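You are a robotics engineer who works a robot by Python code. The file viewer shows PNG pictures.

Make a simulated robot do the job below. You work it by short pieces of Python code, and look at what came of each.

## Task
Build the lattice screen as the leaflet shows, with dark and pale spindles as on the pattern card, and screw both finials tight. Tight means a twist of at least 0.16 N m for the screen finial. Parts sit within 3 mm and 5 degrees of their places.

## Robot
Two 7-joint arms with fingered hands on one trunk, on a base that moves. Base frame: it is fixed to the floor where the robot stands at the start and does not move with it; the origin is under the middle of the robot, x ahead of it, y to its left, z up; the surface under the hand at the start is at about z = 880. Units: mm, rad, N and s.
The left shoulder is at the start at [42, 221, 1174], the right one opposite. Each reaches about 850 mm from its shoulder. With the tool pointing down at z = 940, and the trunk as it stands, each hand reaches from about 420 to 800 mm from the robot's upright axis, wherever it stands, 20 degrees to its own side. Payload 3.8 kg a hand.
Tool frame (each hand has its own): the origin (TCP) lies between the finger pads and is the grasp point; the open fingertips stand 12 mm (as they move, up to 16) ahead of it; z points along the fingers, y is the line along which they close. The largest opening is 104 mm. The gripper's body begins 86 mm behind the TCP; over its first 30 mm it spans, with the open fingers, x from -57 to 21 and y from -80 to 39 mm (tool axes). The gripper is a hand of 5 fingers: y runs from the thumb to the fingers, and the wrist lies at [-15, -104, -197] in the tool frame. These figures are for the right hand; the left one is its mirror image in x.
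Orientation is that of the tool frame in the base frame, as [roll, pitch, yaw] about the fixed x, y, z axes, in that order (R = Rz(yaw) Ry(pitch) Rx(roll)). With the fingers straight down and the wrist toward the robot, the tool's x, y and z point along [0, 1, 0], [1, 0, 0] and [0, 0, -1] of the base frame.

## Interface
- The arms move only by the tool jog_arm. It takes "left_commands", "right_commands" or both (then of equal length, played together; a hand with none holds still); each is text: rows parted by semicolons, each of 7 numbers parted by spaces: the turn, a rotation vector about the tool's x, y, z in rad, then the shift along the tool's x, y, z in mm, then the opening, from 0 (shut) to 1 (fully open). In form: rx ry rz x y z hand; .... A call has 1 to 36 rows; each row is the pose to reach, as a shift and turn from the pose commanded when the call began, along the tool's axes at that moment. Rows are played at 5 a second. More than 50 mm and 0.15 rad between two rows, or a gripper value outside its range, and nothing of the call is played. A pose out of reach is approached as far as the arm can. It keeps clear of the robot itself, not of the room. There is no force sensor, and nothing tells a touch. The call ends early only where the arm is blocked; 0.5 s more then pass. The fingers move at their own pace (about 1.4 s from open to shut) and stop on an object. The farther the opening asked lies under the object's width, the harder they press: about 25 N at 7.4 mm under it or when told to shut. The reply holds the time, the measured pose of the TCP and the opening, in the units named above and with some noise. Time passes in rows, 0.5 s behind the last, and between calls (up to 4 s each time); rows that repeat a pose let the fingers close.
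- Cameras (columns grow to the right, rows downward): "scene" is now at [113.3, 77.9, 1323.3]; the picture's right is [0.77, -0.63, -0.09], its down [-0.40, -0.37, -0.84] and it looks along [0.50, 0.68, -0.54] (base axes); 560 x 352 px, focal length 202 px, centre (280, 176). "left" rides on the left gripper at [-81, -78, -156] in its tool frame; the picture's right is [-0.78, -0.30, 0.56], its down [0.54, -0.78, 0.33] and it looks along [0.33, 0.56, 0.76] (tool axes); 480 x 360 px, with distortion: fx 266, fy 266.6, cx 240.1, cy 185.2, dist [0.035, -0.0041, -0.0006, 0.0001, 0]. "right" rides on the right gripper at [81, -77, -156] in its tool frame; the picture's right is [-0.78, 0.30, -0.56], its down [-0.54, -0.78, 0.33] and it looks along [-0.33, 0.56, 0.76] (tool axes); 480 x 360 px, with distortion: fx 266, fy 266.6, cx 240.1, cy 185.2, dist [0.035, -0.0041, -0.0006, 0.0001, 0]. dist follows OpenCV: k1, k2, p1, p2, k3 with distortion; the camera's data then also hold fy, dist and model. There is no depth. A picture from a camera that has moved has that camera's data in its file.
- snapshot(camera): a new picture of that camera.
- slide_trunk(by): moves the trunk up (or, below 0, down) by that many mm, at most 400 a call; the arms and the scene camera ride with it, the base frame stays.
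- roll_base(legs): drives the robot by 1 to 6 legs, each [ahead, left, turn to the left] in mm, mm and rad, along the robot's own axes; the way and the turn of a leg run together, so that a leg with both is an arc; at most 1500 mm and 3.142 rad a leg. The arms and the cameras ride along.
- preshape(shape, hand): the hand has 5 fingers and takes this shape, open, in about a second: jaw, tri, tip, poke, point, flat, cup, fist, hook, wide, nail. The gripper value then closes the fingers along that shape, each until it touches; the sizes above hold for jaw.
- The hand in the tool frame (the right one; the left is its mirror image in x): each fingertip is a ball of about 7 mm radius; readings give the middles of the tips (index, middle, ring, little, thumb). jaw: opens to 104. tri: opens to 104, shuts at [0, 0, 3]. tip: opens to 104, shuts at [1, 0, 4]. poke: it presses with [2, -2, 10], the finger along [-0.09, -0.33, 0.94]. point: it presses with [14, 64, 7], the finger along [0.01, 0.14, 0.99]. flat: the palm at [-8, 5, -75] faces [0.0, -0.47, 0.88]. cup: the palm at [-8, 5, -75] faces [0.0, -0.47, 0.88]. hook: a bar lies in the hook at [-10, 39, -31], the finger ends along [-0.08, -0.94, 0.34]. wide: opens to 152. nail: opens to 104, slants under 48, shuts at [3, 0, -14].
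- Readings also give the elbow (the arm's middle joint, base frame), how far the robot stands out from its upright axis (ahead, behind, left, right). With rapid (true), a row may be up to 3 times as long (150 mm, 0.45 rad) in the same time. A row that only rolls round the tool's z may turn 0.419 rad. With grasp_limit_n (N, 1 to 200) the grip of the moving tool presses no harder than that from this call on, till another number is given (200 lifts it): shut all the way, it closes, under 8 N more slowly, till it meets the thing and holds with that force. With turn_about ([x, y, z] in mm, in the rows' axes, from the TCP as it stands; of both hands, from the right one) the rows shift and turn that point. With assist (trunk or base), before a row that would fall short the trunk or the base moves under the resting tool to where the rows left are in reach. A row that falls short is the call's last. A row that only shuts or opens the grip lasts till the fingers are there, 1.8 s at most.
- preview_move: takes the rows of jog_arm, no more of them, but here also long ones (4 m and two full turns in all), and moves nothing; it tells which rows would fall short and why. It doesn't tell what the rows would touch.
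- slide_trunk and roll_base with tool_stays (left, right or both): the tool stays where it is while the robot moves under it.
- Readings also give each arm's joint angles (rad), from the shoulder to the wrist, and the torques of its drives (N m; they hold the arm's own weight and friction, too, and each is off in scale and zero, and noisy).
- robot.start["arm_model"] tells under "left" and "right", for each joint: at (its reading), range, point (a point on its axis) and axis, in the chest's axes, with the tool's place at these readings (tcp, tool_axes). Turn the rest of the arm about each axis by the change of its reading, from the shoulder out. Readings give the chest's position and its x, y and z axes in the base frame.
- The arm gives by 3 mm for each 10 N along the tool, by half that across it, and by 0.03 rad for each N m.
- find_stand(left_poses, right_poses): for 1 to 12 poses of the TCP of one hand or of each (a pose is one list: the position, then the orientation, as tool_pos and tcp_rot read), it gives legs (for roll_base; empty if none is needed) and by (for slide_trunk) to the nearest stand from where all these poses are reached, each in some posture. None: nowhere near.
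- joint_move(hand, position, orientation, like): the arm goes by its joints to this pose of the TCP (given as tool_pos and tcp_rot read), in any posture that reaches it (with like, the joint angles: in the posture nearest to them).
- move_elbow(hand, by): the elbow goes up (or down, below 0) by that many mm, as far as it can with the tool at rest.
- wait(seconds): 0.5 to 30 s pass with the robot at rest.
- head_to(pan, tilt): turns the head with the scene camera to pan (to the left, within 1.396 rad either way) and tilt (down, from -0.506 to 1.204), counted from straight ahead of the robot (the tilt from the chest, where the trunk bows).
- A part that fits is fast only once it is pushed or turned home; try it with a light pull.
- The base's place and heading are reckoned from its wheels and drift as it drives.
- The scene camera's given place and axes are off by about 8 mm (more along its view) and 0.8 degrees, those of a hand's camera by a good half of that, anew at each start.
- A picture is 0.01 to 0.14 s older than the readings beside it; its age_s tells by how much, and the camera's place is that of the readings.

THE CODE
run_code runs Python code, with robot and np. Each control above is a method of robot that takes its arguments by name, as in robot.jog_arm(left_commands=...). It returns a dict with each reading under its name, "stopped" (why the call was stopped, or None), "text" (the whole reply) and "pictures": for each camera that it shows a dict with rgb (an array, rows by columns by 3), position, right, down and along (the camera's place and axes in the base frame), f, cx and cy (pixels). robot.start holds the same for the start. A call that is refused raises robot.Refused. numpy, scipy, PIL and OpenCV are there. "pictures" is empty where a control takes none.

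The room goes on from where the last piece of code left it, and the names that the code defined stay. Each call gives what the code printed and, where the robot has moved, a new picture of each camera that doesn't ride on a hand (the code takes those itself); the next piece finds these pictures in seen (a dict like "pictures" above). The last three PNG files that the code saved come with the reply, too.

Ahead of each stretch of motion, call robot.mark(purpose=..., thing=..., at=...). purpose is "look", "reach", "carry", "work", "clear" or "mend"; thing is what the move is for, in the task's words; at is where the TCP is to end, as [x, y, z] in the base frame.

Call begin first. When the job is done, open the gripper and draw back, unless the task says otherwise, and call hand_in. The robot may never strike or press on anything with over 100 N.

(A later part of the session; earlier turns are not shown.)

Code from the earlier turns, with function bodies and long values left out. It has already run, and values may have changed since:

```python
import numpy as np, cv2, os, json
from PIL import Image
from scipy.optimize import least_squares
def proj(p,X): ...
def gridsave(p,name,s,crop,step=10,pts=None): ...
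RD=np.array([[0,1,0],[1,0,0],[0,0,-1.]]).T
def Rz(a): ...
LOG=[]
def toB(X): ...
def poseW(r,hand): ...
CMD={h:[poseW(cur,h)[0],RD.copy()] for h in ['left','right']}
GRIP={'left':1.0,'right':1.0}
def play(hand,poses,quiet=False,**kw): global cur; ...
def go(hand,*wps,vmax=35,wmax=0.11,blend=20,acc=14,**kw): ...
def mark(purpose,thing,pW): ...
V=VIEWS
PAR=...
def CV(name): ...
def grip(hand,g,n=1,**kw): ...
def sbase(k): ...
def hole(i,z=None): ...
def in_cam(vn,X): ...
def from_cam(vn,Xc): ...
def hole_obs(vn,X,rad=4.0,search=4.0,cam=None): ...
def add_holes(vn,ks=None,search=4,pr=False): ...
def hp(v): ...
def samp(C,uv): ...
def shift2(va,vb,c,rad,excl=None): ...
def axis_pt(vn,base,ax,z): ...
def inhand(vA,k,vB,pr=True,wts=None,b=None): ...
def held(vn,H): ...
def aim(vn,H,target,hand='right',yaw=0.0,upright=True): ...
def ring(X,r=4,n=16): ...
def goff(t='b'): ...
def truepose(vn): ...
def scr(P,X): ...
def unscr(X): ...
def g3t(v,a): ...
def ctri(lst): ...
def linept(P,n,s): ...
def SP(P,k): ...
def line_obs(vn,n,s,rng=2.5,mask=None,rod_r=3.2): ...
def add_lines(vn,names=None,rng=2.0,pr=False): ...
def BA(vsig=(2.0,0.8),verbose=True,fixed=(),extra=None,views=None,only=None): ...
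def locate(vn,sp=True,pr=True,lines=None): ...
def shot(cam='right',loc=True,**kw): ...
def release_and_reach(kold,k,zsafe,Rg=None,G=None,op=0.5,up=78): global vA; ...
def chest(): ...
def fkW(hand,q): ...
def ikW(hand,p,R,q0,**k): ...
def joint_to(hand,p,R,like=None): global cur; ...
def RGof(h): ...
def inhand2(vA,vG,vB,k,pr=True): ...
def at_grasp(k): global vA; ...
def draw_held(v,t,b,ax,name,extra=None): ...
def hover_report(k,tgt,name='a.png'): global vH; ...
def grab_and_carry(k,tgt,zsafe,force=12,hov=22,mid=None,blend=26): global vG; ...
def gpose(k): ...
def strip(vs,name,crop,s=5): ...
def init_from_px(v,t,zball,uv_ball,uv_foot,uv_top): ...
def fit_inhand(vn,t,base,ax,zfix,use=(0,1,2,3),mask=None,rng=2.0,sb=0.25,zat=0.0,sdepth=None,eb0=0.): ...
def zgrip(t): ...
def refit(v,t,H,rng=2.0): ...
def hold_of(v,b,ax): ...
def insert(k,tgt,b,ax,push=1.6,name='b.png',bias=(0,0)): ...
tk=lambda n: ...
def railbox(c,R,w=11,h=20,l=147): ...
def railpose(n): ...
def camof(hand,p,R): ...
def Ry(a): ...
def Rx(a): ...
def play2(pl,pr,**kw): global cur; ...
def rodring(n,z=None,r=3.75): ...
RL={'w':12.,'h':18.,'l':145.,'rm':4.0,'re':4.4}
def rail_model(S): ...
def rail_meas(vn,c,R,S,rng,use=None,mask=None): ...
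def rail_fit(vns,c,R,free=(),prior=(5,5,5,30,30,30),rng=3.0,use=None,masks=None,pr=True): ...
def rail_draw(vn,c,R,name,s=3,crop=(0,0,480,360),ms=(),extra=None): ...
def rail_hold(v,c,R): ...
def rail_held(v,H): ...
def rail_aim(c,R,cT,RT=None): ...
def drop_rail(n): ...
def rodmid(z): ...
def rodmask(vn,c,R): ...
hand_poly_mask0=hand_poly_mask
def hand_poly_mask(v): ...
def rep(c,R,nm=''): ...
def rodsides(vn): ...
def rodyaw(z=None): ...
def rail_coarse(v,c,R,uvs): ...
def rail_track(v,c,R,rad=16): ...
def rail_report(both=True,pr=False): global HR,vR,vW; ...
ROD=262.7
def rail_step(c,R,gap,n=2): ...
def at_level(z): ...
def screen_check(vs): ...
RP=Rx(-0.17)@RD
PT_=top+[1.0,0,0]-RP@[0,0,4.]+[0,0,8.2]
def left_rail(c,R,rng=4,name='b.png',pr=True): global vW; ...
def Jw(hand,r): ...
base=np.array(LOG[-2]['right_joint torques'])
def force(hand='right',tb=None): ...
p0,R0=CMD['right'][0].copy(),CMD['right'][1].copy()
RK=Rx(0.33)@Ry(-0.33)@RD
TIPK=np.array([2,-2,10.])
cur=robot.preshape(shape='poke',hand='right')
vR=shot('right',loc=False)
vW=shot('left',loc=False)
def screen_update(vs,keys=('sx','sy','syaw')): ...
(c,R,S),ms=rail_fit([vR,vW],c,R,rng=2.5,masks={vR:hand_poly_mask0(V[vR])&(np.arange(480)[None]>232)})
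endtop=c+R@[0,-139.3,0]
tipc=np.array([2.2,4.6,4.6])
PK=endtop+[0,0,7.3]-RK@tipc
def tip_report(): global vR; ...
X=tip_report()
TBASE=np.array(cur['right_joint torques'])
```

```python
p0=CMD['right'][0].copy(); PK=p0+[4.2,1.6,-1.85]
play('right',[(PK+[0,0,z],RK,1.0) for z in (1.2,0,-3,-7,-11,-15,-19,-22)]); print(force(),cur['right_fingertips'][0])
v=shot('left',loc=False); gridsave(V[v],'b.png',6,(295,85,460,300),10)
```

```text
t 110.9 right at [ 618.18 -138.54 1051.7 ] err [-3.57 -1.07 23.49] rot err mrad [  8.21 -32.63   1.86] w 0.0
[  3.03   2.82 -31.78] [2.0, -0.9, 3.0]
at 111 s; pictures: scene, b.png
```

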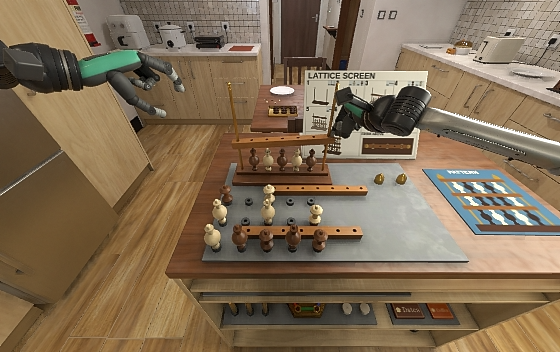

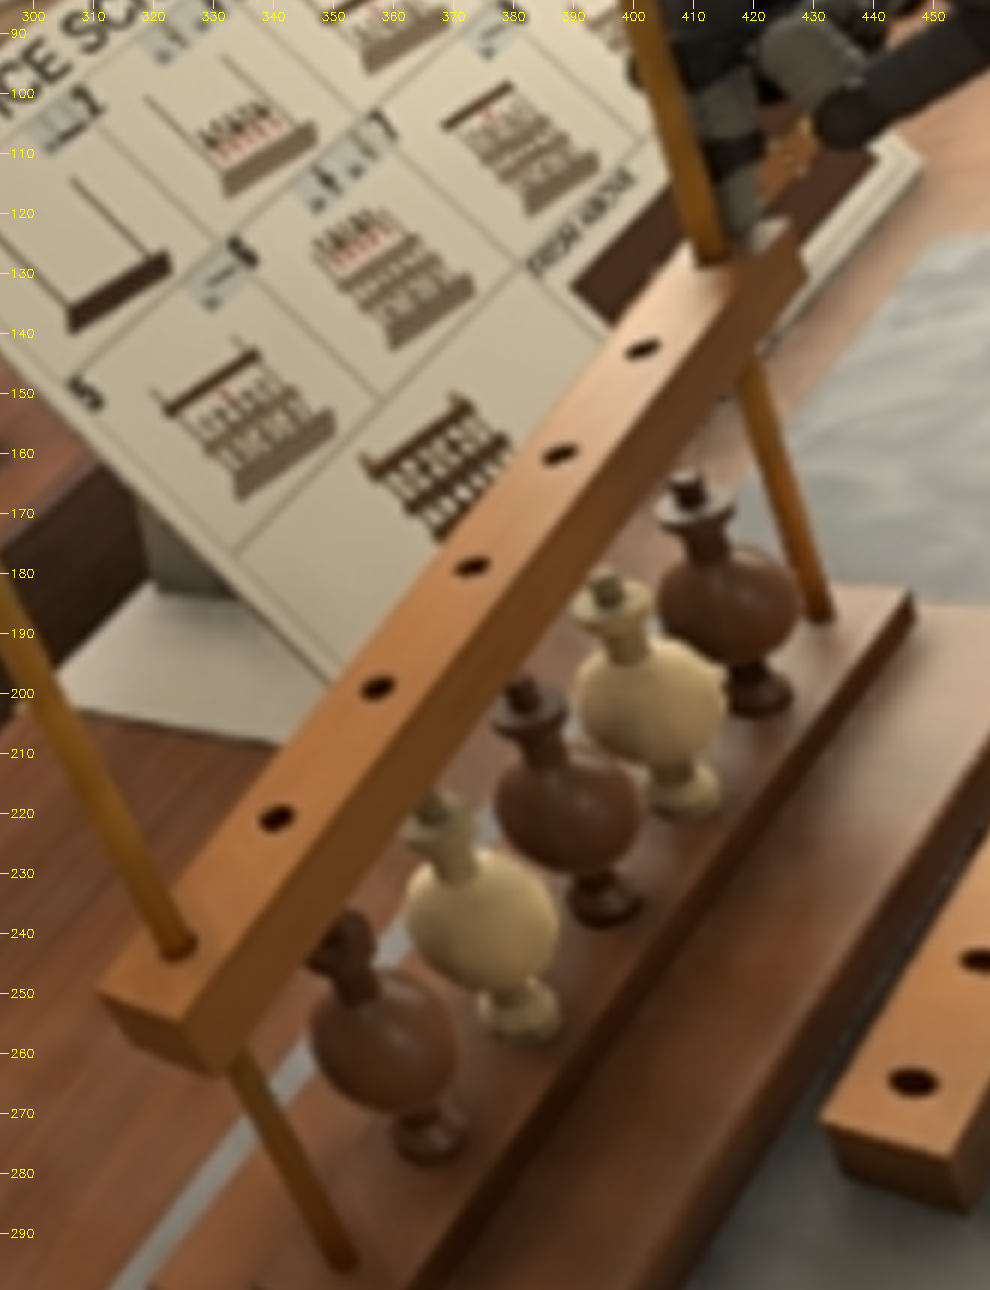

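```python
X=tip_report(); print(np.array([PAR['%s/%d'%(vR,i)] for i in range(6)]))
c_,R_=left_rail(c,R); print(np.array([PAR['%s/%d'%(vW,i)] for i in range(6)]), V[vW]['position'],V['l67']['position'])
print(screen_check([vR,vW]))
(c2,R2,S),ms=rail_fit([vR,vW],c,R,rng=2.5,masks={vR:hand_poly_mask0(V[vR])&(np.arange(480)[None]>218)}); rep(c2,R2)
rail_draw(vR,c,R,'a.png',7,(140,150,330,310),extra=np.vstack([rodsides(vR),X]))
print(cur['text'])
```

```text
tip on rail [  -3.62 -139.45    7.19] hand err [-2.67 -1.62 21.53]
[-1.15  1.28 -1.4  -0.8  -0.49 -0.19]
left cam: left hole-rod [-0.7  -1.03  0.  ] right [-0.52 -0.56  0.  ] tilt mrad [ 2.75 70.75] bottom over base 94.1
[-0.3   0.47  0.28  0.15  0.62 -0.1 ] [ 390.93  292.73 1261.1 ] [ 397.34  293.76 1261.2 ]
{'sx': np.float64(-0.19), 'sy': np.float64(0.34), 'syaw': np.float64(1.38), 'sz': np.float64(0.11)}
rail fit [ 0.46 -0.43 -0.79  0.75 10.27 -1.88] sd [0.08 0.06 0.08 1.31 4.39 1.34] n [127, 271] med 0.13
 left hole-rod [-0.44 -1.32  0.  ] right [-0.57 -0.82  0.  ] tilt mrad [10.44 71.96] bottom over base 93.8
clock: 110.9
left_tool_pos: [336.2, 818.5, 1166.6]
left_tcp_rot: [2.532, 0.163, 1.126]
left_grip_width: 50.5
left_shape: tri
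left_fingertips: [[-9.0, 33.2, 4.2], [9.5, 32.9, 2.4], [24.1, -7.0, -56.2], [36.0, -8.0, -62.1], [-0.1, -32.9, 2.9]]
left_joint angles: [1.524, 1.36, -1.206, 1.785, 2.164, -0.639, -0.417]
left_joint torques: [9.27, 1.03, 9.85, -0.26, 0.28, 0.66, 0.05]
left_elbow: [-142.5, 953.6, 1186.8]
right_tool_pos: [503.4, 468.6, 1051.7]
right_tcp_rot: [2.777, -0.338, 1.855]
right_grip_width: 0.0
right_shape: poke
right_fingertips: [[2.0, -0.9, 3.0], [-9.6, -2.7, -46.9], [-25.3, -7.2, -54.6], [-37.5, -8.3, -61.9], [6.1, -3.7, -41.1]]
right_joint angles: [1.539, 0.946, -1.44, 1.845, -2.421, 0.86, -1.787]
right_joint torques: [-4.53, 0.58, -8.04, -0.02, 2.19, 2.24, -0.63]
right_elbow: [209.4, 71.4, 1170.4]
right joints allow a turn about the tool's z of: [3.491, -0.524]
trunk travel left (down, up): [-265.0, 192.0]
robot x, y, heading: [-129.3, 436.6, 0.271]
stands out: [654.0, 359.0, 567.0, 510.0]
chest position: [-139.1, 433.1, 1194.9]
chest axes: [[0.9592, 0.2675, -0.0915], [-0.2687, 0.9632, -0.0003], [0.0881, 0.0249, 0.9958]]
head pan, tilt: [0.0, 0.618]
at 111 s; pictures: b.png, a.png
```

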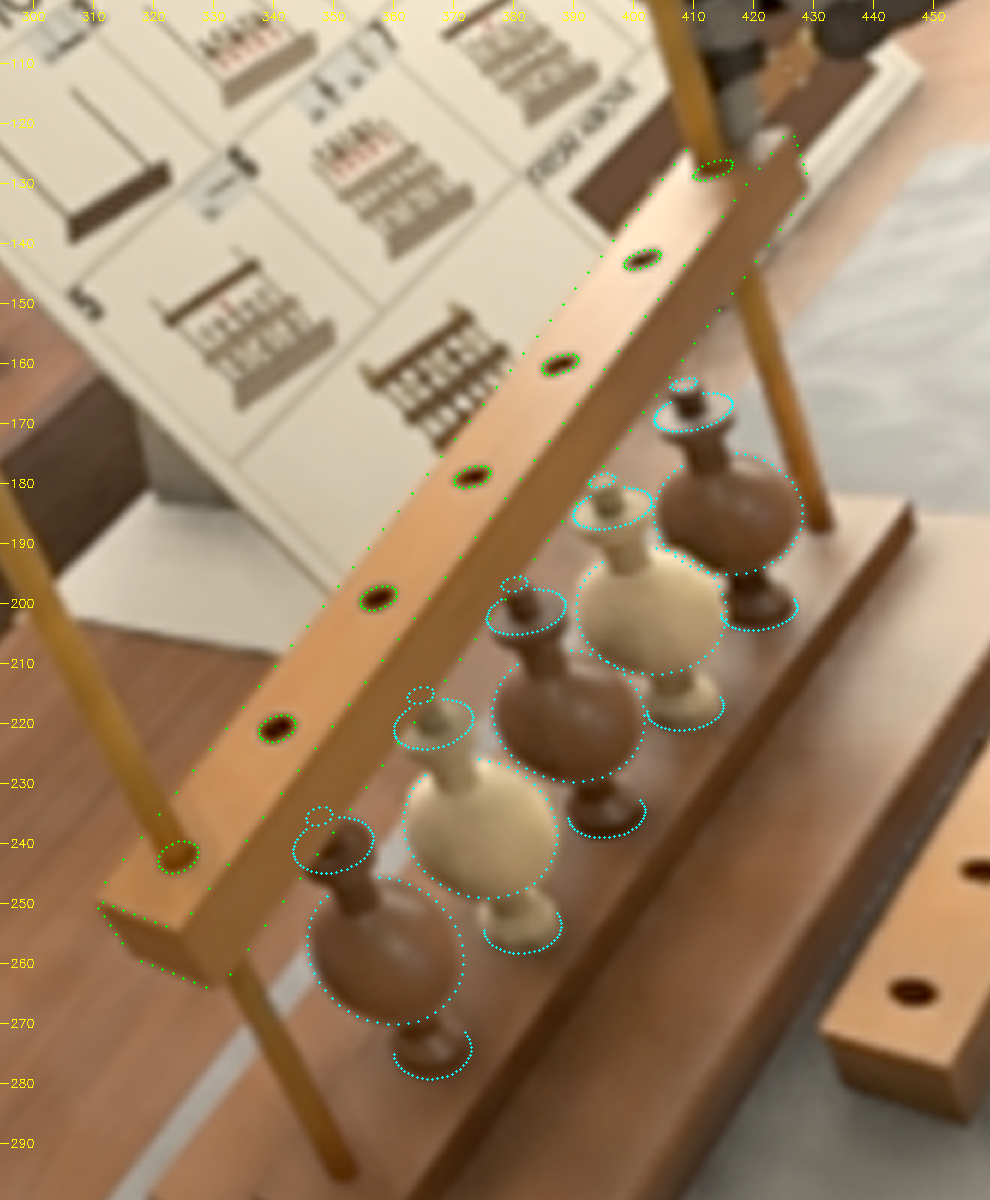

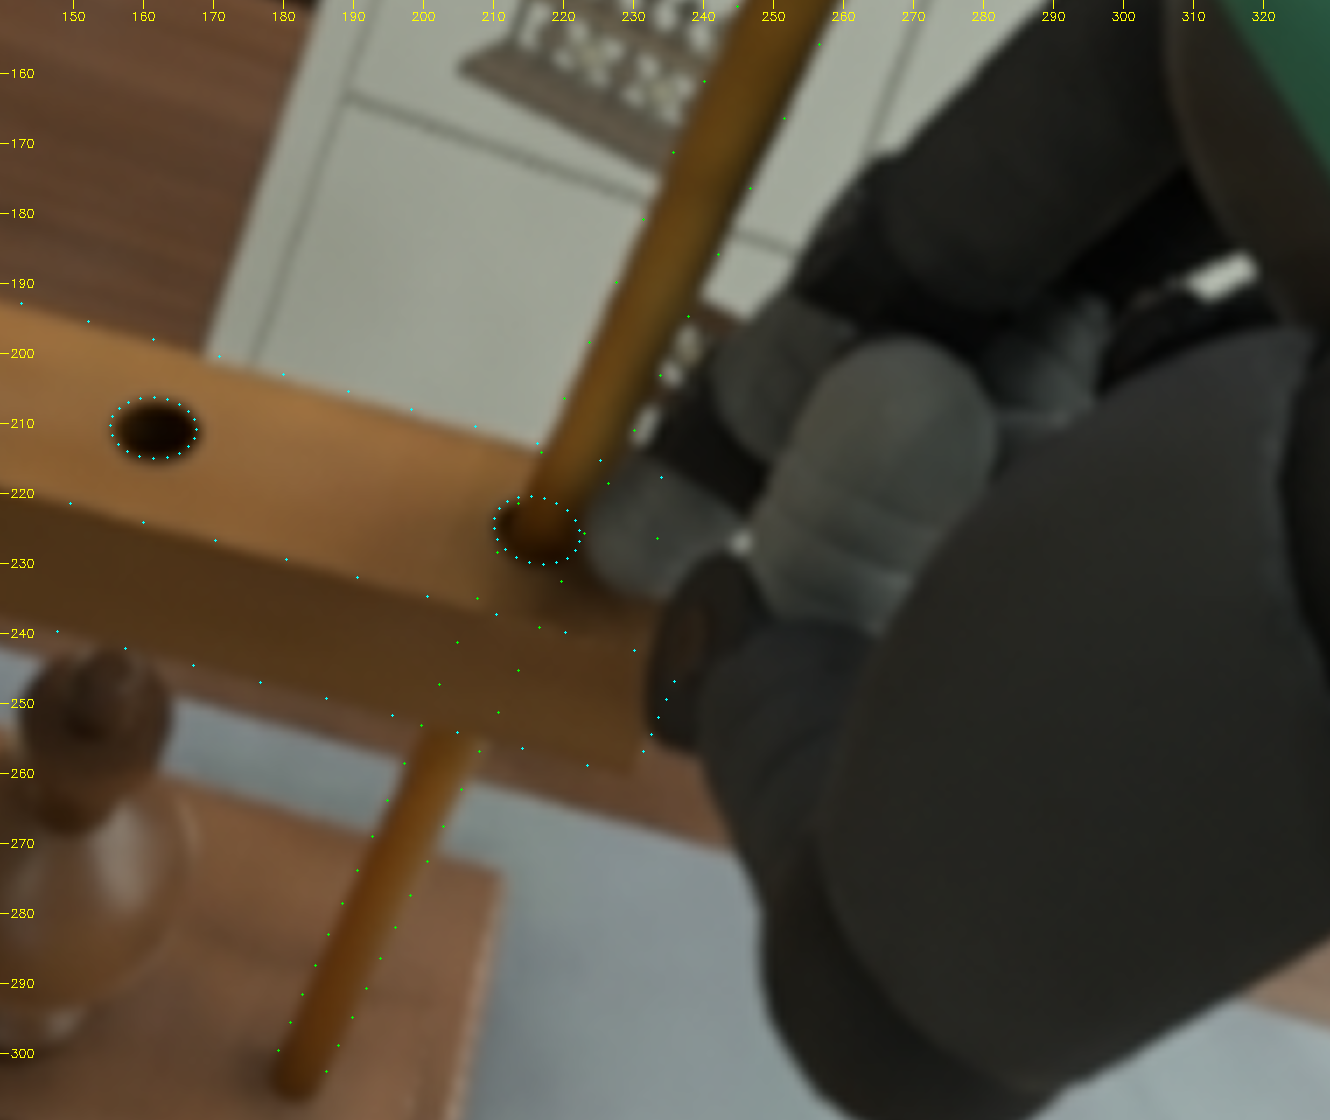

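```python
play('right',[(PK+[x,0.5,z],RK,1.0) for x,z in ((0.3,-25),(0.6,-28),(0.9,-31),(1.2,-33.5))]); print(force(),cur['right_fingertips'][0],cur['chest position'])
v=shot('left',loc=False); gridsave(V[v],'b.png',6,(295,85,460,300),10)
```

```text
t 112.1 right at [ 618.68 -138.58 1051.7 ] err [-4.26 -1.61 34.99] rot err mrad [ 10.54 -48.61   5.24] w 0.0
[  3.95   4.84 -48.03] [2.0, -0.9, 3.0] [-140.3, 432.8, 1194.4]
at 112 s; pictures: scene, b.png
```

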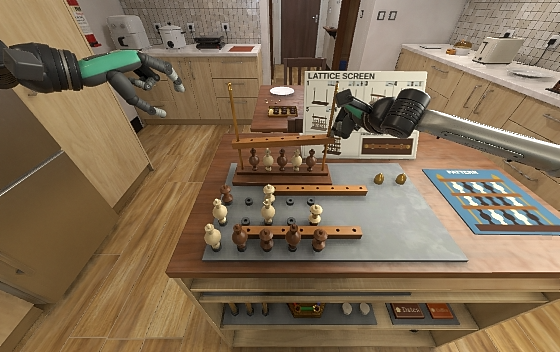

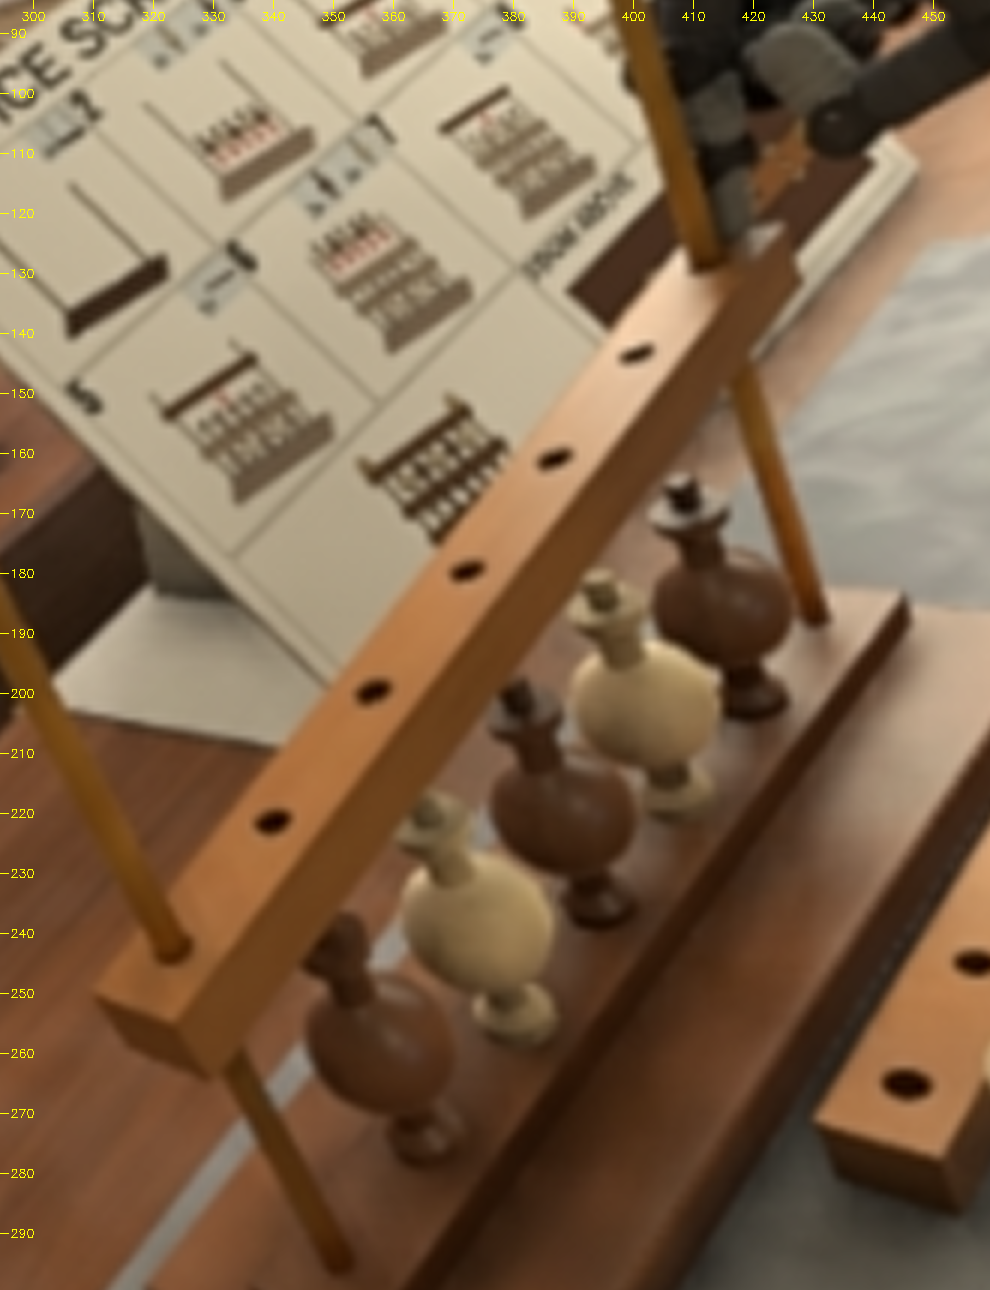

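```python
import inspect
print(force())
c,R=left_rail(c,R,name='a.png')
vR=shot('right',loc=False)
Image.fromarray(cv2.resize(V[vR]['rgb'],None,fx=2.5,fy=2.5,interpolation=cv2.INTER_CUBIC)).save('b.png')
vS=shot('scene',loc=False)
Image.fromarray(cv2.resize(V[vS]['rgb'],None,fx=2.5,fy=2.5,interpolation=cv2.INTER_CUBIC)).save('c.png')
print(RL, ROD)
print(cur['text'])
```

```text
[  3.95   4.84 -48.03]
left cam: left hole-rod [-0.6  -1.02  0.  ] right [-0.51 -0.54  0.  ] tilt mrad [ 2.26 70.75] bottom over base 94.2
{'w': np.float64(12.04908687846635), 'h': 19.65, 'l': np.float64(144.94907219746634), 'rm': np.float64(4.185433283799023), 're': np.float64(4.539847528345305)} 262.7
clock: 112.1
left_tool_pos: [335.3, 817.8, 1168.2]
left_tcp_rot: [2.53, 0.16, 1.126]
left_grip_width: 50.5
left_shape: tri
left_fingertips: [[-9.0, 33.2, 4.2], [9.5, 32.9, 2.4], [24.1, -7.0, -56.2], [36.0, -8.0, -62.1], [-0.1, -32.9, 2.9]]
left_joint angles: [1.524, 1.36, -1.206, 1.785, 2.164, -0.639, -0.417]
left_joint torques: [9.1, 1.02, 9.73, -0.32, 0.29, 0.66, 0.03]
left_elbow: [-142.5, 953.6, 1186.8]
right_tool_pos: [503.9, 468.7, 1051.7]
right_tcp_rot: [2.76, -0.34, 1.864]
right_grip_width: 0.0
right_shape: poke
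right_fingertips: [[2.0, -0.9, 3.0], [-9.6, -2.7, -46.9], [-25.3, -7.2, -54.6], [-37.5, -8.3, -61.9], [6.1, -3.7, -41.1]]
right_joint angles: [1.527, 0.946, -1.438, 1.843, -2.447, 0.846, -1.775]
right_joint torques: [-13.77, -0.4, -16.82, -0.25, 3.93, 3.62, -1.05]
right_elbow: [209.2, 71.8, 1169.0]
right joints allow a turn about the tool's z of: [2.967, -0.524]
trunk travel left (down, up): [-265.0, 192.0]
robot x, y, heading: [-129.3, 436.6, 0.271]
stands out: [654.0, 359.0, 567.0, 510.0]
chest position: [-140.3, 432.8, 1194.4]
chest axes: [[0.9594, 0.2674, -0.0896], [-0.2686, 0.9633, -0.0004], [0.0862, 0.0244, 0.996]]
head pan, tilt: [0.0, 0.618]
at 112 s; pictures: a.png, b.png, c.png
```

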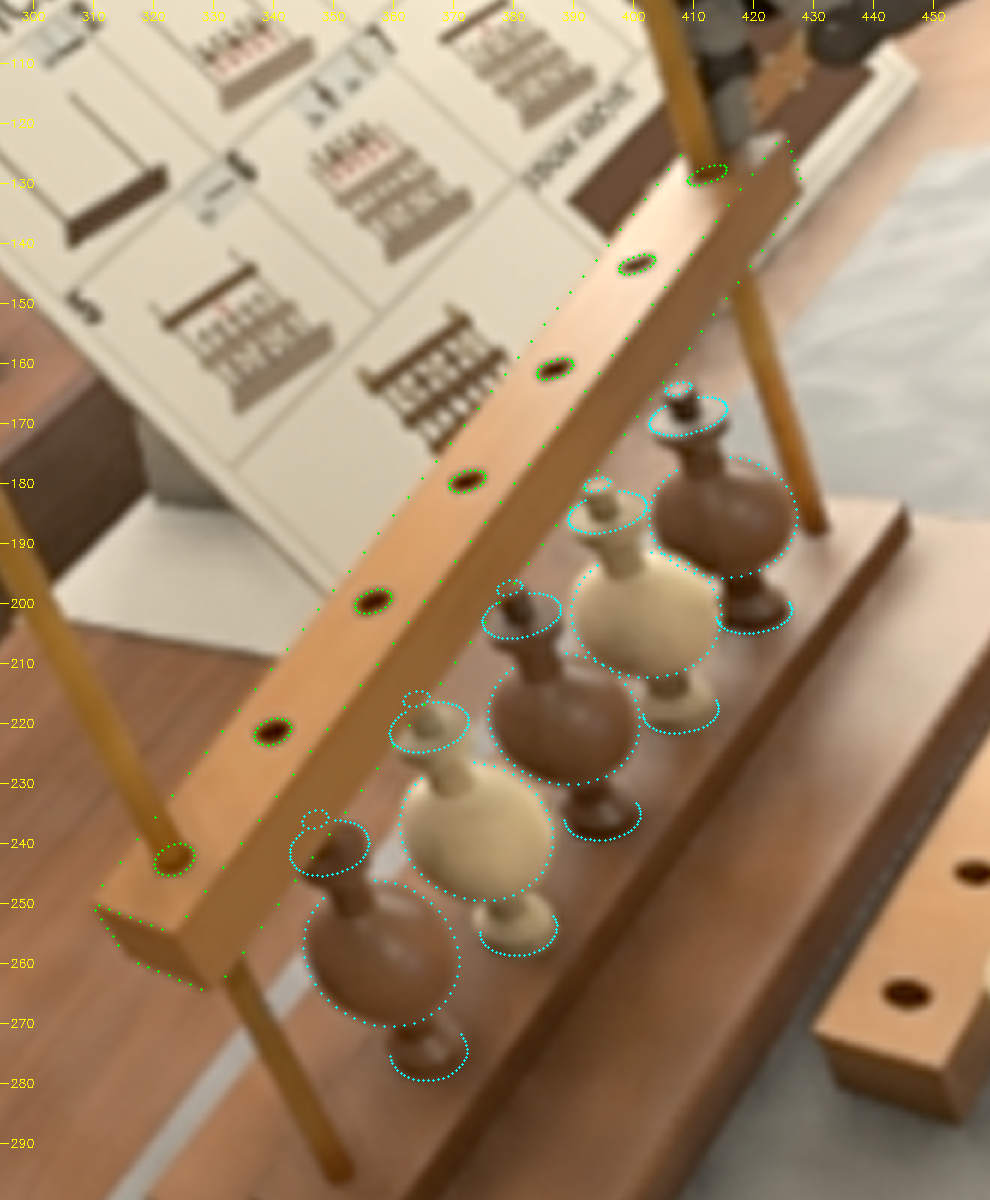

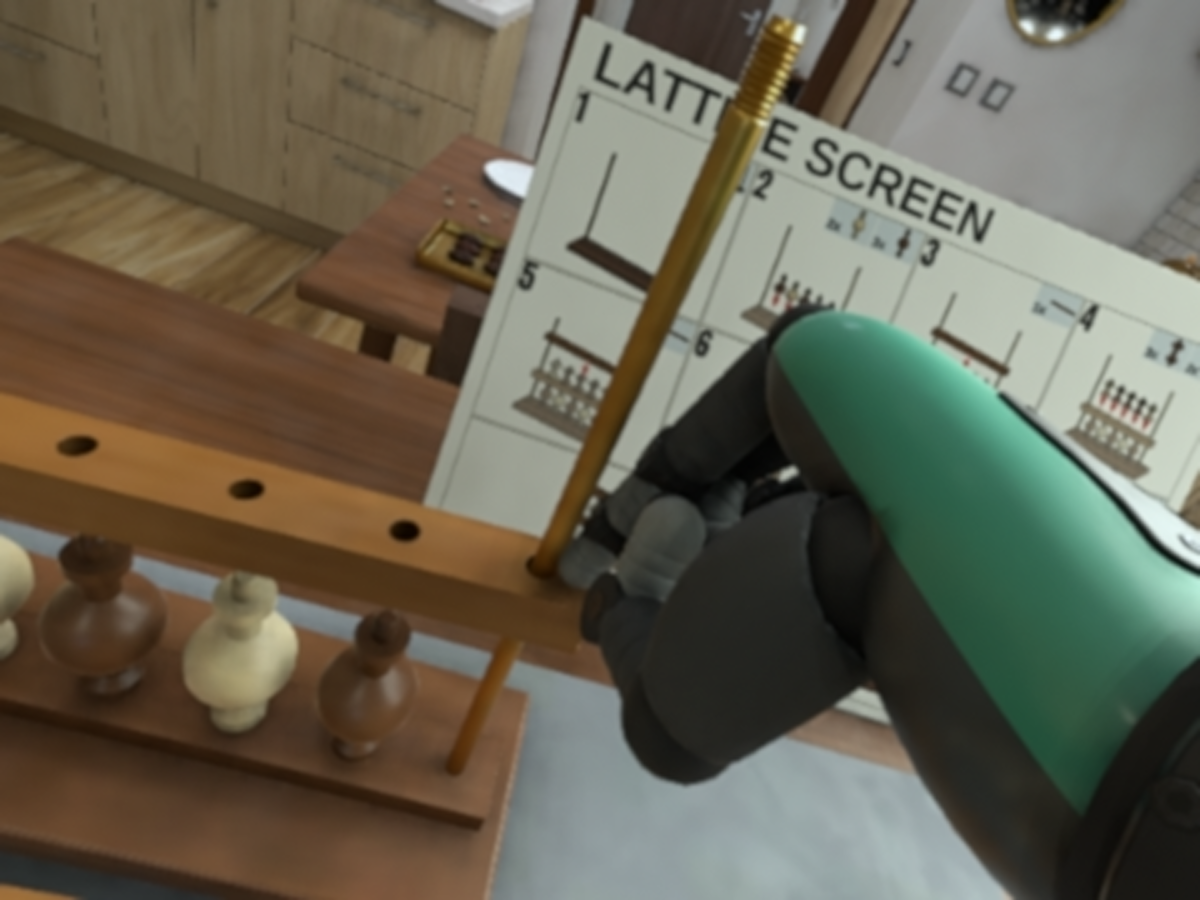

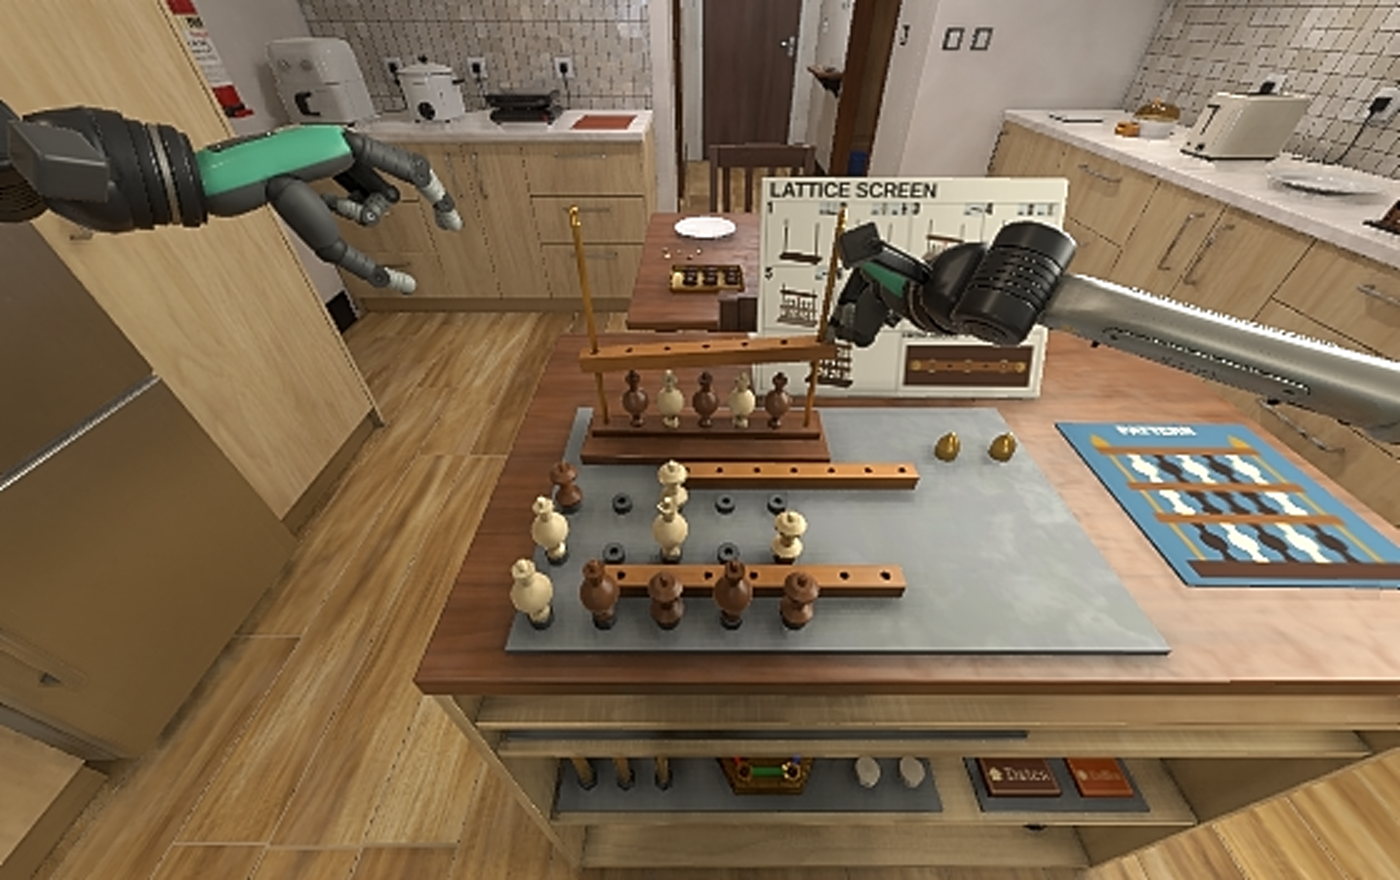

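```python
ks=list(V.keys())[-40:]
for k in ks:
    v=V[k]; print(k,v['cam'],{kk:(np.round(v[kk],1) if kk in('position','clock','t') else '') for kk in v if kk in ('position','clock','t')})
print(V[ks[-1]].keys())
for r in LOG[-16:]:
    print(r['clock'],poseW(r,'right')[0],r['right_shape'],r['right_grip_width'],r['right_joint torques'],r['stopped'])
```

```text
l35 left {'position': array([ 395.6,  292.1, 1260. ]), 'clock': np.float64(83.0)}
r36 right {'position': array([ 548.4,   80.3, 1352.7]), 'clock': np.float64(84.3)}
l37 left {'position': array([ 395.5,  292.4, 1260. ]), 'clock': np.float64(84.3)}
r38 right {'position': array([ 546.4,   80.4, 1350.5]), 'clock': np.float64(85.6)}
l39 left {'position': array([ 396.5,  293. , 1261.2]), 'clock': np.float64(85.6)}
r40 right {'position': array([ 546.4,   80.4, 1350.5]), 'clock': np.float64(85.6)}
l41 left {'position': array([ 396.5,  293. , 1261.2]), 'clock': np.float64(85.6)}
r42 right {'position': array([ 547. ,   80.7, 1352.3]), 'clock': np.float64(86.7)}
l43 left {'position': array([ 396.3,  293. , 1261.3]), 'clock': np.float64(86.7)}
r44 right {'position': array([ 550.5,   84.8, 1355.4]), 'clock': np.float64(87.3)}
l45 left {'position': array([ 396.3,  293.1, 1261.2]), 'clock': np.float64(87.3)}
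r46 right {'position': array([ 548.8,   82. , 1351.1]), 'clock': np.float64(87.8)}
l47 left {'position': array([ 396.4,  292.8, 1261.2]), 'clock': np.float64(87.8)}
r48 right {'position': array([ 548.9,   82.7, 1347.5]), 'clock': np.float64(89.1)}
l49 left {'position': array([ 396.5,  293. , 1261.1]), 'clock': np.float64(89.1)}
r50 right {'position': array([ 548.5,   82.3, 1180.1]), 'clock': np.float64(91.9)}
l51 left {'position': array([ 395.8,  291.9, 1260.5]), 'clock': np.float64(91.9)}
r52 right {'position': array([ 550.6,   75.1, 1184.1]), 'clock': np.float64(92.8)}
l53 left {'position': array([ 395.9,  292.7, 1261.3]), 'clock': np.float64(92.8)}
r54 right {'position': array([ 551. ,   75.7, 1186.2]), 'clock': np.float64(94.0)}
l55 left {'position': array([ 397.8,  292.4, 1260.3]), 'clock': np.float64(94.0)}
r56 right {'position': array([ 551.3,   75. , 1188.7]), 'clock': np.float64(95.1)}
l57 left {'position': array([ 399.1,  292.1, 1260.5]), 'clock': np.float64(95.1)}
r58 right {'position': array([ 549.8,   74.9, 1187.3]), 'clock': np.float64(96.0)}
l59 left {'position': array([ 396.9,  292.3, 1259.6]), 'clock': np.float64(96.0)}
l60 left {'position': array([ 397. ,  292.5, 1261. ]), 'clock': np.float64(99.7)}
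l61 left {'position': array([ 395.8,  292.7, 1261.1]), 'clock': np.float64(101.3)}
r62 right {'position': array([ 547.5,   43.2, 1186. ]), 'clock': np.float64(101.3)}
l63 left {'position': array([ 393.9,  293.9, 1261.8]), 'clock': np.float64(102.3)}
r64 right {'position': array([ 405.4, -113.2, 1208.9]), 'clock': np.float64(107.0)}
l65 left {'position': array([ 397.5,  293.8, 1261.1]), 'clock': np.float64(107.0)}
r66 right {'position': array([ 494.4, -102.5, 1193.8]), 'clock': np.float64(108.8)}
l67 left {'position': array([ 397.3,  293.8, 1261.2]), 'clock': np.float64(108.8)}
l68 left {'position': array([ 390.9,  292.7, 1261.1]), 'clock': np.float64(110.9)}
r69 right {'position': array([ 492. , -102.9, 1188.5]), 'clock': np.float64(110.9)}
l70 left {'position': array([ 390.9,  292.7, 1261.1]), 'clock': np.float64(110.9)}
l71 left {'position': array([ 390.2,  293. , 1262.5]), 'clock': np.float64(112.1)}
l72 left {'position': array([ 390.2,  293. , 1262.5]), 'clock': np.float64(112.1)}
r73 right {'position': array([ 489.3, -102.3, 1187.1]), 'clock': np.float64(112.1)}
s74 scene {'position': array([ 126.9,    0.2, 1328.2]), 'clock': np.float64(112.1)}
dict_keys(['position', 'right', 'down', 'along', 'f', 'cx', 'cy', 'age_s', 'rgb', 'W', 'cam', 'clock'])
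87.3 [ 627.25    3.21 1199.7 ] tri 14.5 [18.01, 1.6, 6.52, -0.2, -0.71, -0.59, -0.08] None
87.8 [ 625.18    2.85 1195.  ] tri 14.5 [17.45, 1.83, 6.99, 0.15, -0.68, -0.51, -0.09] None
89.1 [ 626.52    1.33 1191.9 ] tri 14.5 [17.23, 1.72, 6.73, 0.25, -0.69, -0.55, -0.04] None
91.9 [ 627.18    1.46 1025.  ] tri 15.1 [10.01, -0.95, 3.61, 1.87, 1.04, 0.01, -0.12] None
92.8 [ 627.36    0.99 1025.5 ] tri 14.5 [15.82, 0.22, 8.05, 0.97, -0.27, -0.66, -0.02] None
94.0 [ 625.6     1.38 1025.9 ] tri 14.1 [24.1, -0.36, 13.16, 0.83, -1.54, -1.85, 0.1] None
95.1 [ 625.95    1.9  1029.2 ] tri 13.4 [25.56, -0.29, 14.53, 0.6, -1.5, -2.03, 0.02] None
96.0 [ 625.93    1.81 1028.8 ] tri 13.4 [20.13, -0.95, 10.39, 0.74, -0.76, -1.35, -0.07] None
97.4 [ 626.58    1.52 1026.9 ] tri 37.8 [17.03, 1.04, 8.24, 0.84, -0.64, -0.41, -0.14] None
99.7 [ 624.8   -65.03 1050.5 ] tri 6.9 [16.32, 0.5, 7.75, -0.15, -0.48, -0.16, -0.22] None
101.3 [ 626.52  -64.78 1047.8 ] tri 0.1 [5.07, -0.9, 0.73, 2.8, 2.72, 1.33, -0.36] None
102.3 [ 631.08  -64.8  1046.7 ] tri 0.1 [0.48, -0.88, -2.53, 1.77, 3.15, 1.62, -0.54] None
105.4 [ 530.56 -151.66 1067.2 ] tri 11.2 [11.29, 0.82, 8.07, 0.39, -0.73, -0.41, -0.15] None
108.8 [ 617.13 -140.43 1052.3 ] poke 0.0 [13.16, 1.63, 8.94, 0.86, -0.61, -0.44, -0.12] None
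110.9 [ 618.18 -138.54 1051.7 ] poke 0.0 [-4.53, 0.58, -8.04, -0.02, 2.19, 2.24, -0.63] None
112.1 [ 618.68 -138.58 1051.7 ] poke 0.0 [-13.77, -0.4, -16.82, -0.25, 3.93, 3.62, -1.05] None
at 112 s; pictures: none, as the robot has not moved
```

```python
from scipy import ndimage as ndi
def track_patch(A,B,q,guess,h=7):
    A=A.astype(float);B=B.astype(float)
    gy,gx=np.mgrid[-h:h+1,-h:h+1]; w=np.exp(-(gx**2+gy**2)/(2*(h/1.6)**2)).ravel()
    def samp(I,p): return np.stack([ndi.map_coordinates(I[...,k],[gy.ravel()+p[1],gx.ravel()+p[0]],order=3,mode='nearest') for k in range(3)])
    x0,y0=int(q[0])-20,int(q[1])-20; x1,y1=int(guess[0])-20,int(guess[1])-20
    x0,y0,x1,y1=[max(0,a) for a in (x0,y0,x1,y1)]
    a=samp(A[y0:y0+41,x0:x0+41],np.array(q)-[x0,y0]); Bc=B[y1:y1+41,x1:x1+41]
    def f(x): return ((samp(Bc,np.array(guess)-[x1,y1]+x[:2])*(1+x[2])+x[3]-a)*np.sqrt(w)).ravel()
    s=least_squares(f,np.zeros(4),diff_step=None,x_scale=[1,1,.01,1],loss='soft_l1',f_scale=4)
    return np.array(guess)+s.x[:2]
def relmove(v0,v1):
    c0,c1=CV(v0),CV(v1)
    basep=[linept(PAR,'DL',0),linept(PAR,'DR',0),linept(PAR,'DL',ROD-3)]+[hole(i)+[0,0,8] for i in (1,2,3,4,5)]+[hole(i)+[0,0,68] for i in (2,3,4,5)]
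    railp=[c+R@[0,y,0] for y in (88,44,0,-44,-88)]
    P=np.array(basep+railp); q0=proj(c0,P); g=proj(c1,P)
    q1=np.array([track_patch(V[v0]['rgb'],V[v1]['rgb'],a,b) for a,b in zip(q0,g)])
    d=q1-g; nb=len(basep)
    A=np.c_[np.ones(len(P)),(P[:,1:]-[0,1000])/100]; co=np.linalg.lstsq(A[:nb],d[:nb],rcond=None)[0]; res=d-A@co
    up=proj(c1,P+[0,0,1])-g
    dz=(res*up).sum(1)/(up*up).sum(1)
    print(v0,v1,'base res',np.round(np.abs(res[:nb]).max(),2),'rail dz',np.round(dz[nb:],2))
for v in ['l51','l53','l55','l57','l59','l61','l63','l65','l67','l70','l72']:
    try: relmove('l60',v)
    except Exception as e: print(v,e)
```

```text
l60 l51 base res 0.22 rail dz [-0.14 -0.1   0.01 -9.23 -2.21]
l60 l53 base res 0.18 rail dz [-0.17 -0.12  0.01 -6.46 -2.27]
l60 l55 base res 0.19 rail dz [-0.16 -0.07  0.02 -5.07 -2.21]
l60 l57 base res 0.15 rail dz [-0.34 -0.22 -0.21 -1.75 -1.28]
l60 l59 base res 0.1 rail dz [-0.09  0.08  0.09 -3.54 -1.78]
l60 l61 base res 0.09 rail dz [ 0.05  0.04 -0.16 -0.52 -2.32]
l60 l63 base res 0.14 rail dz [-0.01 -0.08 -0.19 -0.58 -2.71]
l60 l65 base res 0.13 rail dz [ 0.06  0.1  -0.14 -0.66 -3.15]
l60 l67 base res 0.17 rail dz [ 0.25  0.13 -0.15 -0.72 -3.46]
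l60 l70 base res 0.49 rail dz [-0.05 -0.03 -0.19 -0.77 -3.47]
l60 l72 base res 0.21 rail dz [ 0.11  0.15 -0.02 -0.77 -3.26]
at 112 s; pictures: none, as the robot has not moved
```

```python
for v in ['l51','l57','l63','l67','l68','l70','l71','l72']:
    try: relmove('l65',v)
    except Exception as e: print(v,e)
ims=[cv2.resize(V[v]['rgb'][100:300,295:460],None,fx=3,fy=3,interpolation=cv2.INTER_CUBIC) for v in ['l51','l60','l65','l72']]
Image.fromarray(np.concatenate(ims,1)).save('a.png')
```

```text
l65 l51 base res 0.07 rail dz [-0.22 -0.23  0.11 -7.01  0.58]
l65 l57 base res 0.16 rail dz [-0.26 -0.22  0.05 -8.01  0.53]
l65 l63 base res 0.18 rail dz [-0.02 -0.13 -0.02  0.04 -0.07]
l65 l67 base res 0.07 rail dz [ 0.15  0.   -0.03 -0.08 -0.17]
l65 l68 base res 0.41 rail dz [-0.07 -0.13 -0.15 -0.08 -0.3 ]
l65 l70 base res 0.42 rail dz [-0.06 -0.11 -0.14 -0.07 -0.3 ]
l65 l71 base res 0.18 rail dz [-0.03  0.01 -0.03 -0.09 -0.26]
l65 l72 base res 0.19 rail dz [-0.05 -0.   -0.05 -0.12 -0.31]
at 112 s; pictures: a.png
```

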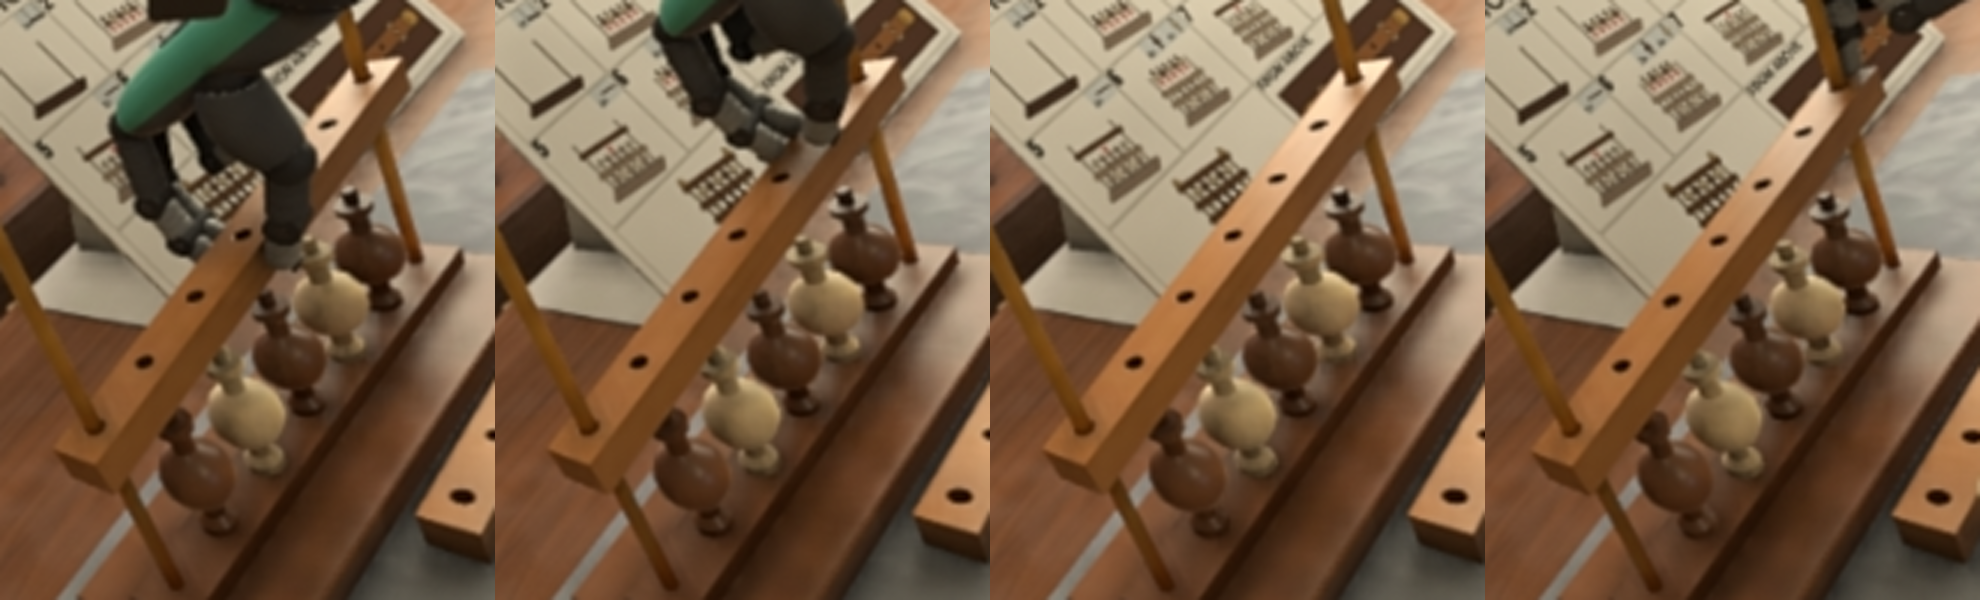

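```python
mark('mend','wedged rail',CMD['right'][0])
r=robot.wait(seconds=6); cur=r; LOG.append({k:v for k,v in r.items() if k!='pictures'})
print(r['clock'],force(),poseW(r,'right')[0])
v2=shot('left',loc=False); 
for i in range(6): PAR['%s/%d'%(v2,i)]=PAR['l72/%d'%i]
relmove('l72',v2)
v3=shot('right',loc=False)
pts={'railH3':(31,178),'railH4':(98,195),'railH5':(161,212),'rodbottom':(182,305),'stripcorner':(192,329),'sp5':(146,276),'sp4':(96,262),'sp5top':(152,250),'rodtop':(314,12),'railend':(231,256)}
for k,q in pts.items(): print(k,np.round(track_patch(V['r73']['rgb'],V[v3]['rgb'],q,q,9)-q,2))
```

```text
118.1 [ -3.54   4.68 -48.25] [ 623.46 -138.55 1052.7 ]
l72 l75 base res 0.11 rail dz [0.13 0.16 0.19 0.3  0.38]
railH3 [-5.63  3.67]
railH4 [-4.3   3.82]
railH5 [-2.87  3.75]
rodbottom [-1.59  3.6 ]
stripcorner [-1.35  3.91]
sp5 [-2.23  3.82]
sp4 [-3.02  3.89]
sp5top [-2.79  3.72]
rodtop [-1.19  0.44]
railend [0.1  0.02]
at 118 s; pictures: scene
```

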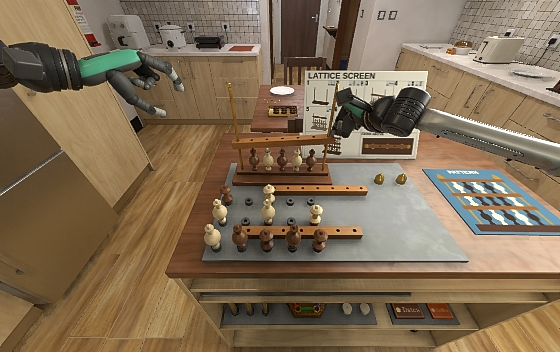

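```python
V[v3]['extra_mask']=rodmask(v3,c,R); locate(v3,lines=['SF','DR'],sp=False)
gridsave(V['l72'],'a.png',3,(200,60,480,360),20,proj(CV('l72'),np.array([scr(PAR,[x,y,PAR['sz']]) for x in (-16,16) for y in (-150,-145,145,150)]+[scr(PAR,[0,141,PAR['sz']])])))
qL=np.array(cur['left_joint angles'])
for lean,yaw,pit in [(0.55,-0.3,0.2),(0.6,0,0.2),(0.6,-0.5,0.0),(0.5,-0.3,0.33),(0.7,-0.3,0.2)]:
    RP=Rx(-lean)@Rz(yaw)@Ry(-pit)@RD
    tip=scr(PAR,[0,141,PAR['sz']+7]); p=tip-RP@[-2,-1,3]
    box=np.array([[x,y,z] for x in (-23,58) for y in (-55,41) for z in np.linspace(-129,-40,10)])@RP.T+p
    near=box[(box[:,2]>985)&(box[:,2]<1035)]
    print(lean,yaw,pit,'finger dir',RP@[0.09,-0.33,0.94],'min y near rail',near[:,1].min(),'min z',box[:,2].min(),'cam',p+RP@[-81,-78,-156],'wrist',p+RP@[15,-104,-197]); print('   ',ikW('left',p,RP,qL))
```

```text
r76 n 10 med 0.02 [-1.92  0.57 -0.69 -0.32 -1.1  -0.06] out []
0.55 -0.3 0.2 finger dir [-0.1  -0.41 -0.91] min y near rail 149.07074978977172 min z 910.2355145854384 cam [ 499.52  178.53 1065.63] wrist [ 495.77  283.49 1042.35]
    (array([ 1.26,  0.92, -1.44,  1.5 ,  1.53, -0.26,  0.38]), np.float64(2.9123585721775947e-13), np.float64(3.7813475558643725e-16), np.float64(1.0088644525384018))
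0.6 0 0.2 finger dir [-0.14 -0.48 -0.87] min y near rail 164.56256997866666 min z 914.9577468146856 cam [ 518.09  156.59 1083.5 ] wrist [ 484.46  255.6  1058.2 ]
    (array([ 1.24,  0.92, -1.39,  1.6 ,  0.92, -0.47,  1.21]), np.float64(2.1268859807002749e-13), np.float64(4.3889714449440787e-16), np.float64(0.9154748578376957))
0.6 -0.5 0.0 finger dir [-0.25 -0.34 -0.91] min y near rail 140.4769154202083 min z 914.0487997641674 cam [ 519.69  205.47 1072.44] wrist [ 542.9   308.44 1051.67]
    (array([ 1.1 ,  0.77, -1.09,  1.24,  1.95, -0.68, -0.33]), np.float64(3.639754730461873e-13), np.float64(5.392817973478927e-16), np.float64(0.9092870881747519))
0.5 -0.3 0.33 finger dir [ 0.02 -0.4  -0.92] min y near rail 149.48965216581848 min z 906.5594751898841 cam [ 482.98  168.62 1051.58] wrist [ 475.16  273.48 1028.89]
    (array([ 1.08,  0.94, -1.27,  1.59,  0.92, -0.23,  0.85]), np.float64(1.4210854715202004e-13), np.float64(4.439236916499187e-16), np.float64(0.9253621995561103))
0.7 -0.3 0.2 finger dir [-0.1  -0.54 -0.84] min y near rail 158.9377285781036 min z 898.3073029491651 cam [ 499.52  199.45 1058.63] wrist [ 495.77  299.75 1019.93]
    (array([ 1.01,  0.89, -1.15,  1.45,  1.85, -0.29,  0.01]), np.float64(1.1718571004216928e-13), np.float64(2.910495751203477e-16), np.float64(1.0080198052087905))
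at 118 s; pictures: a.png
```

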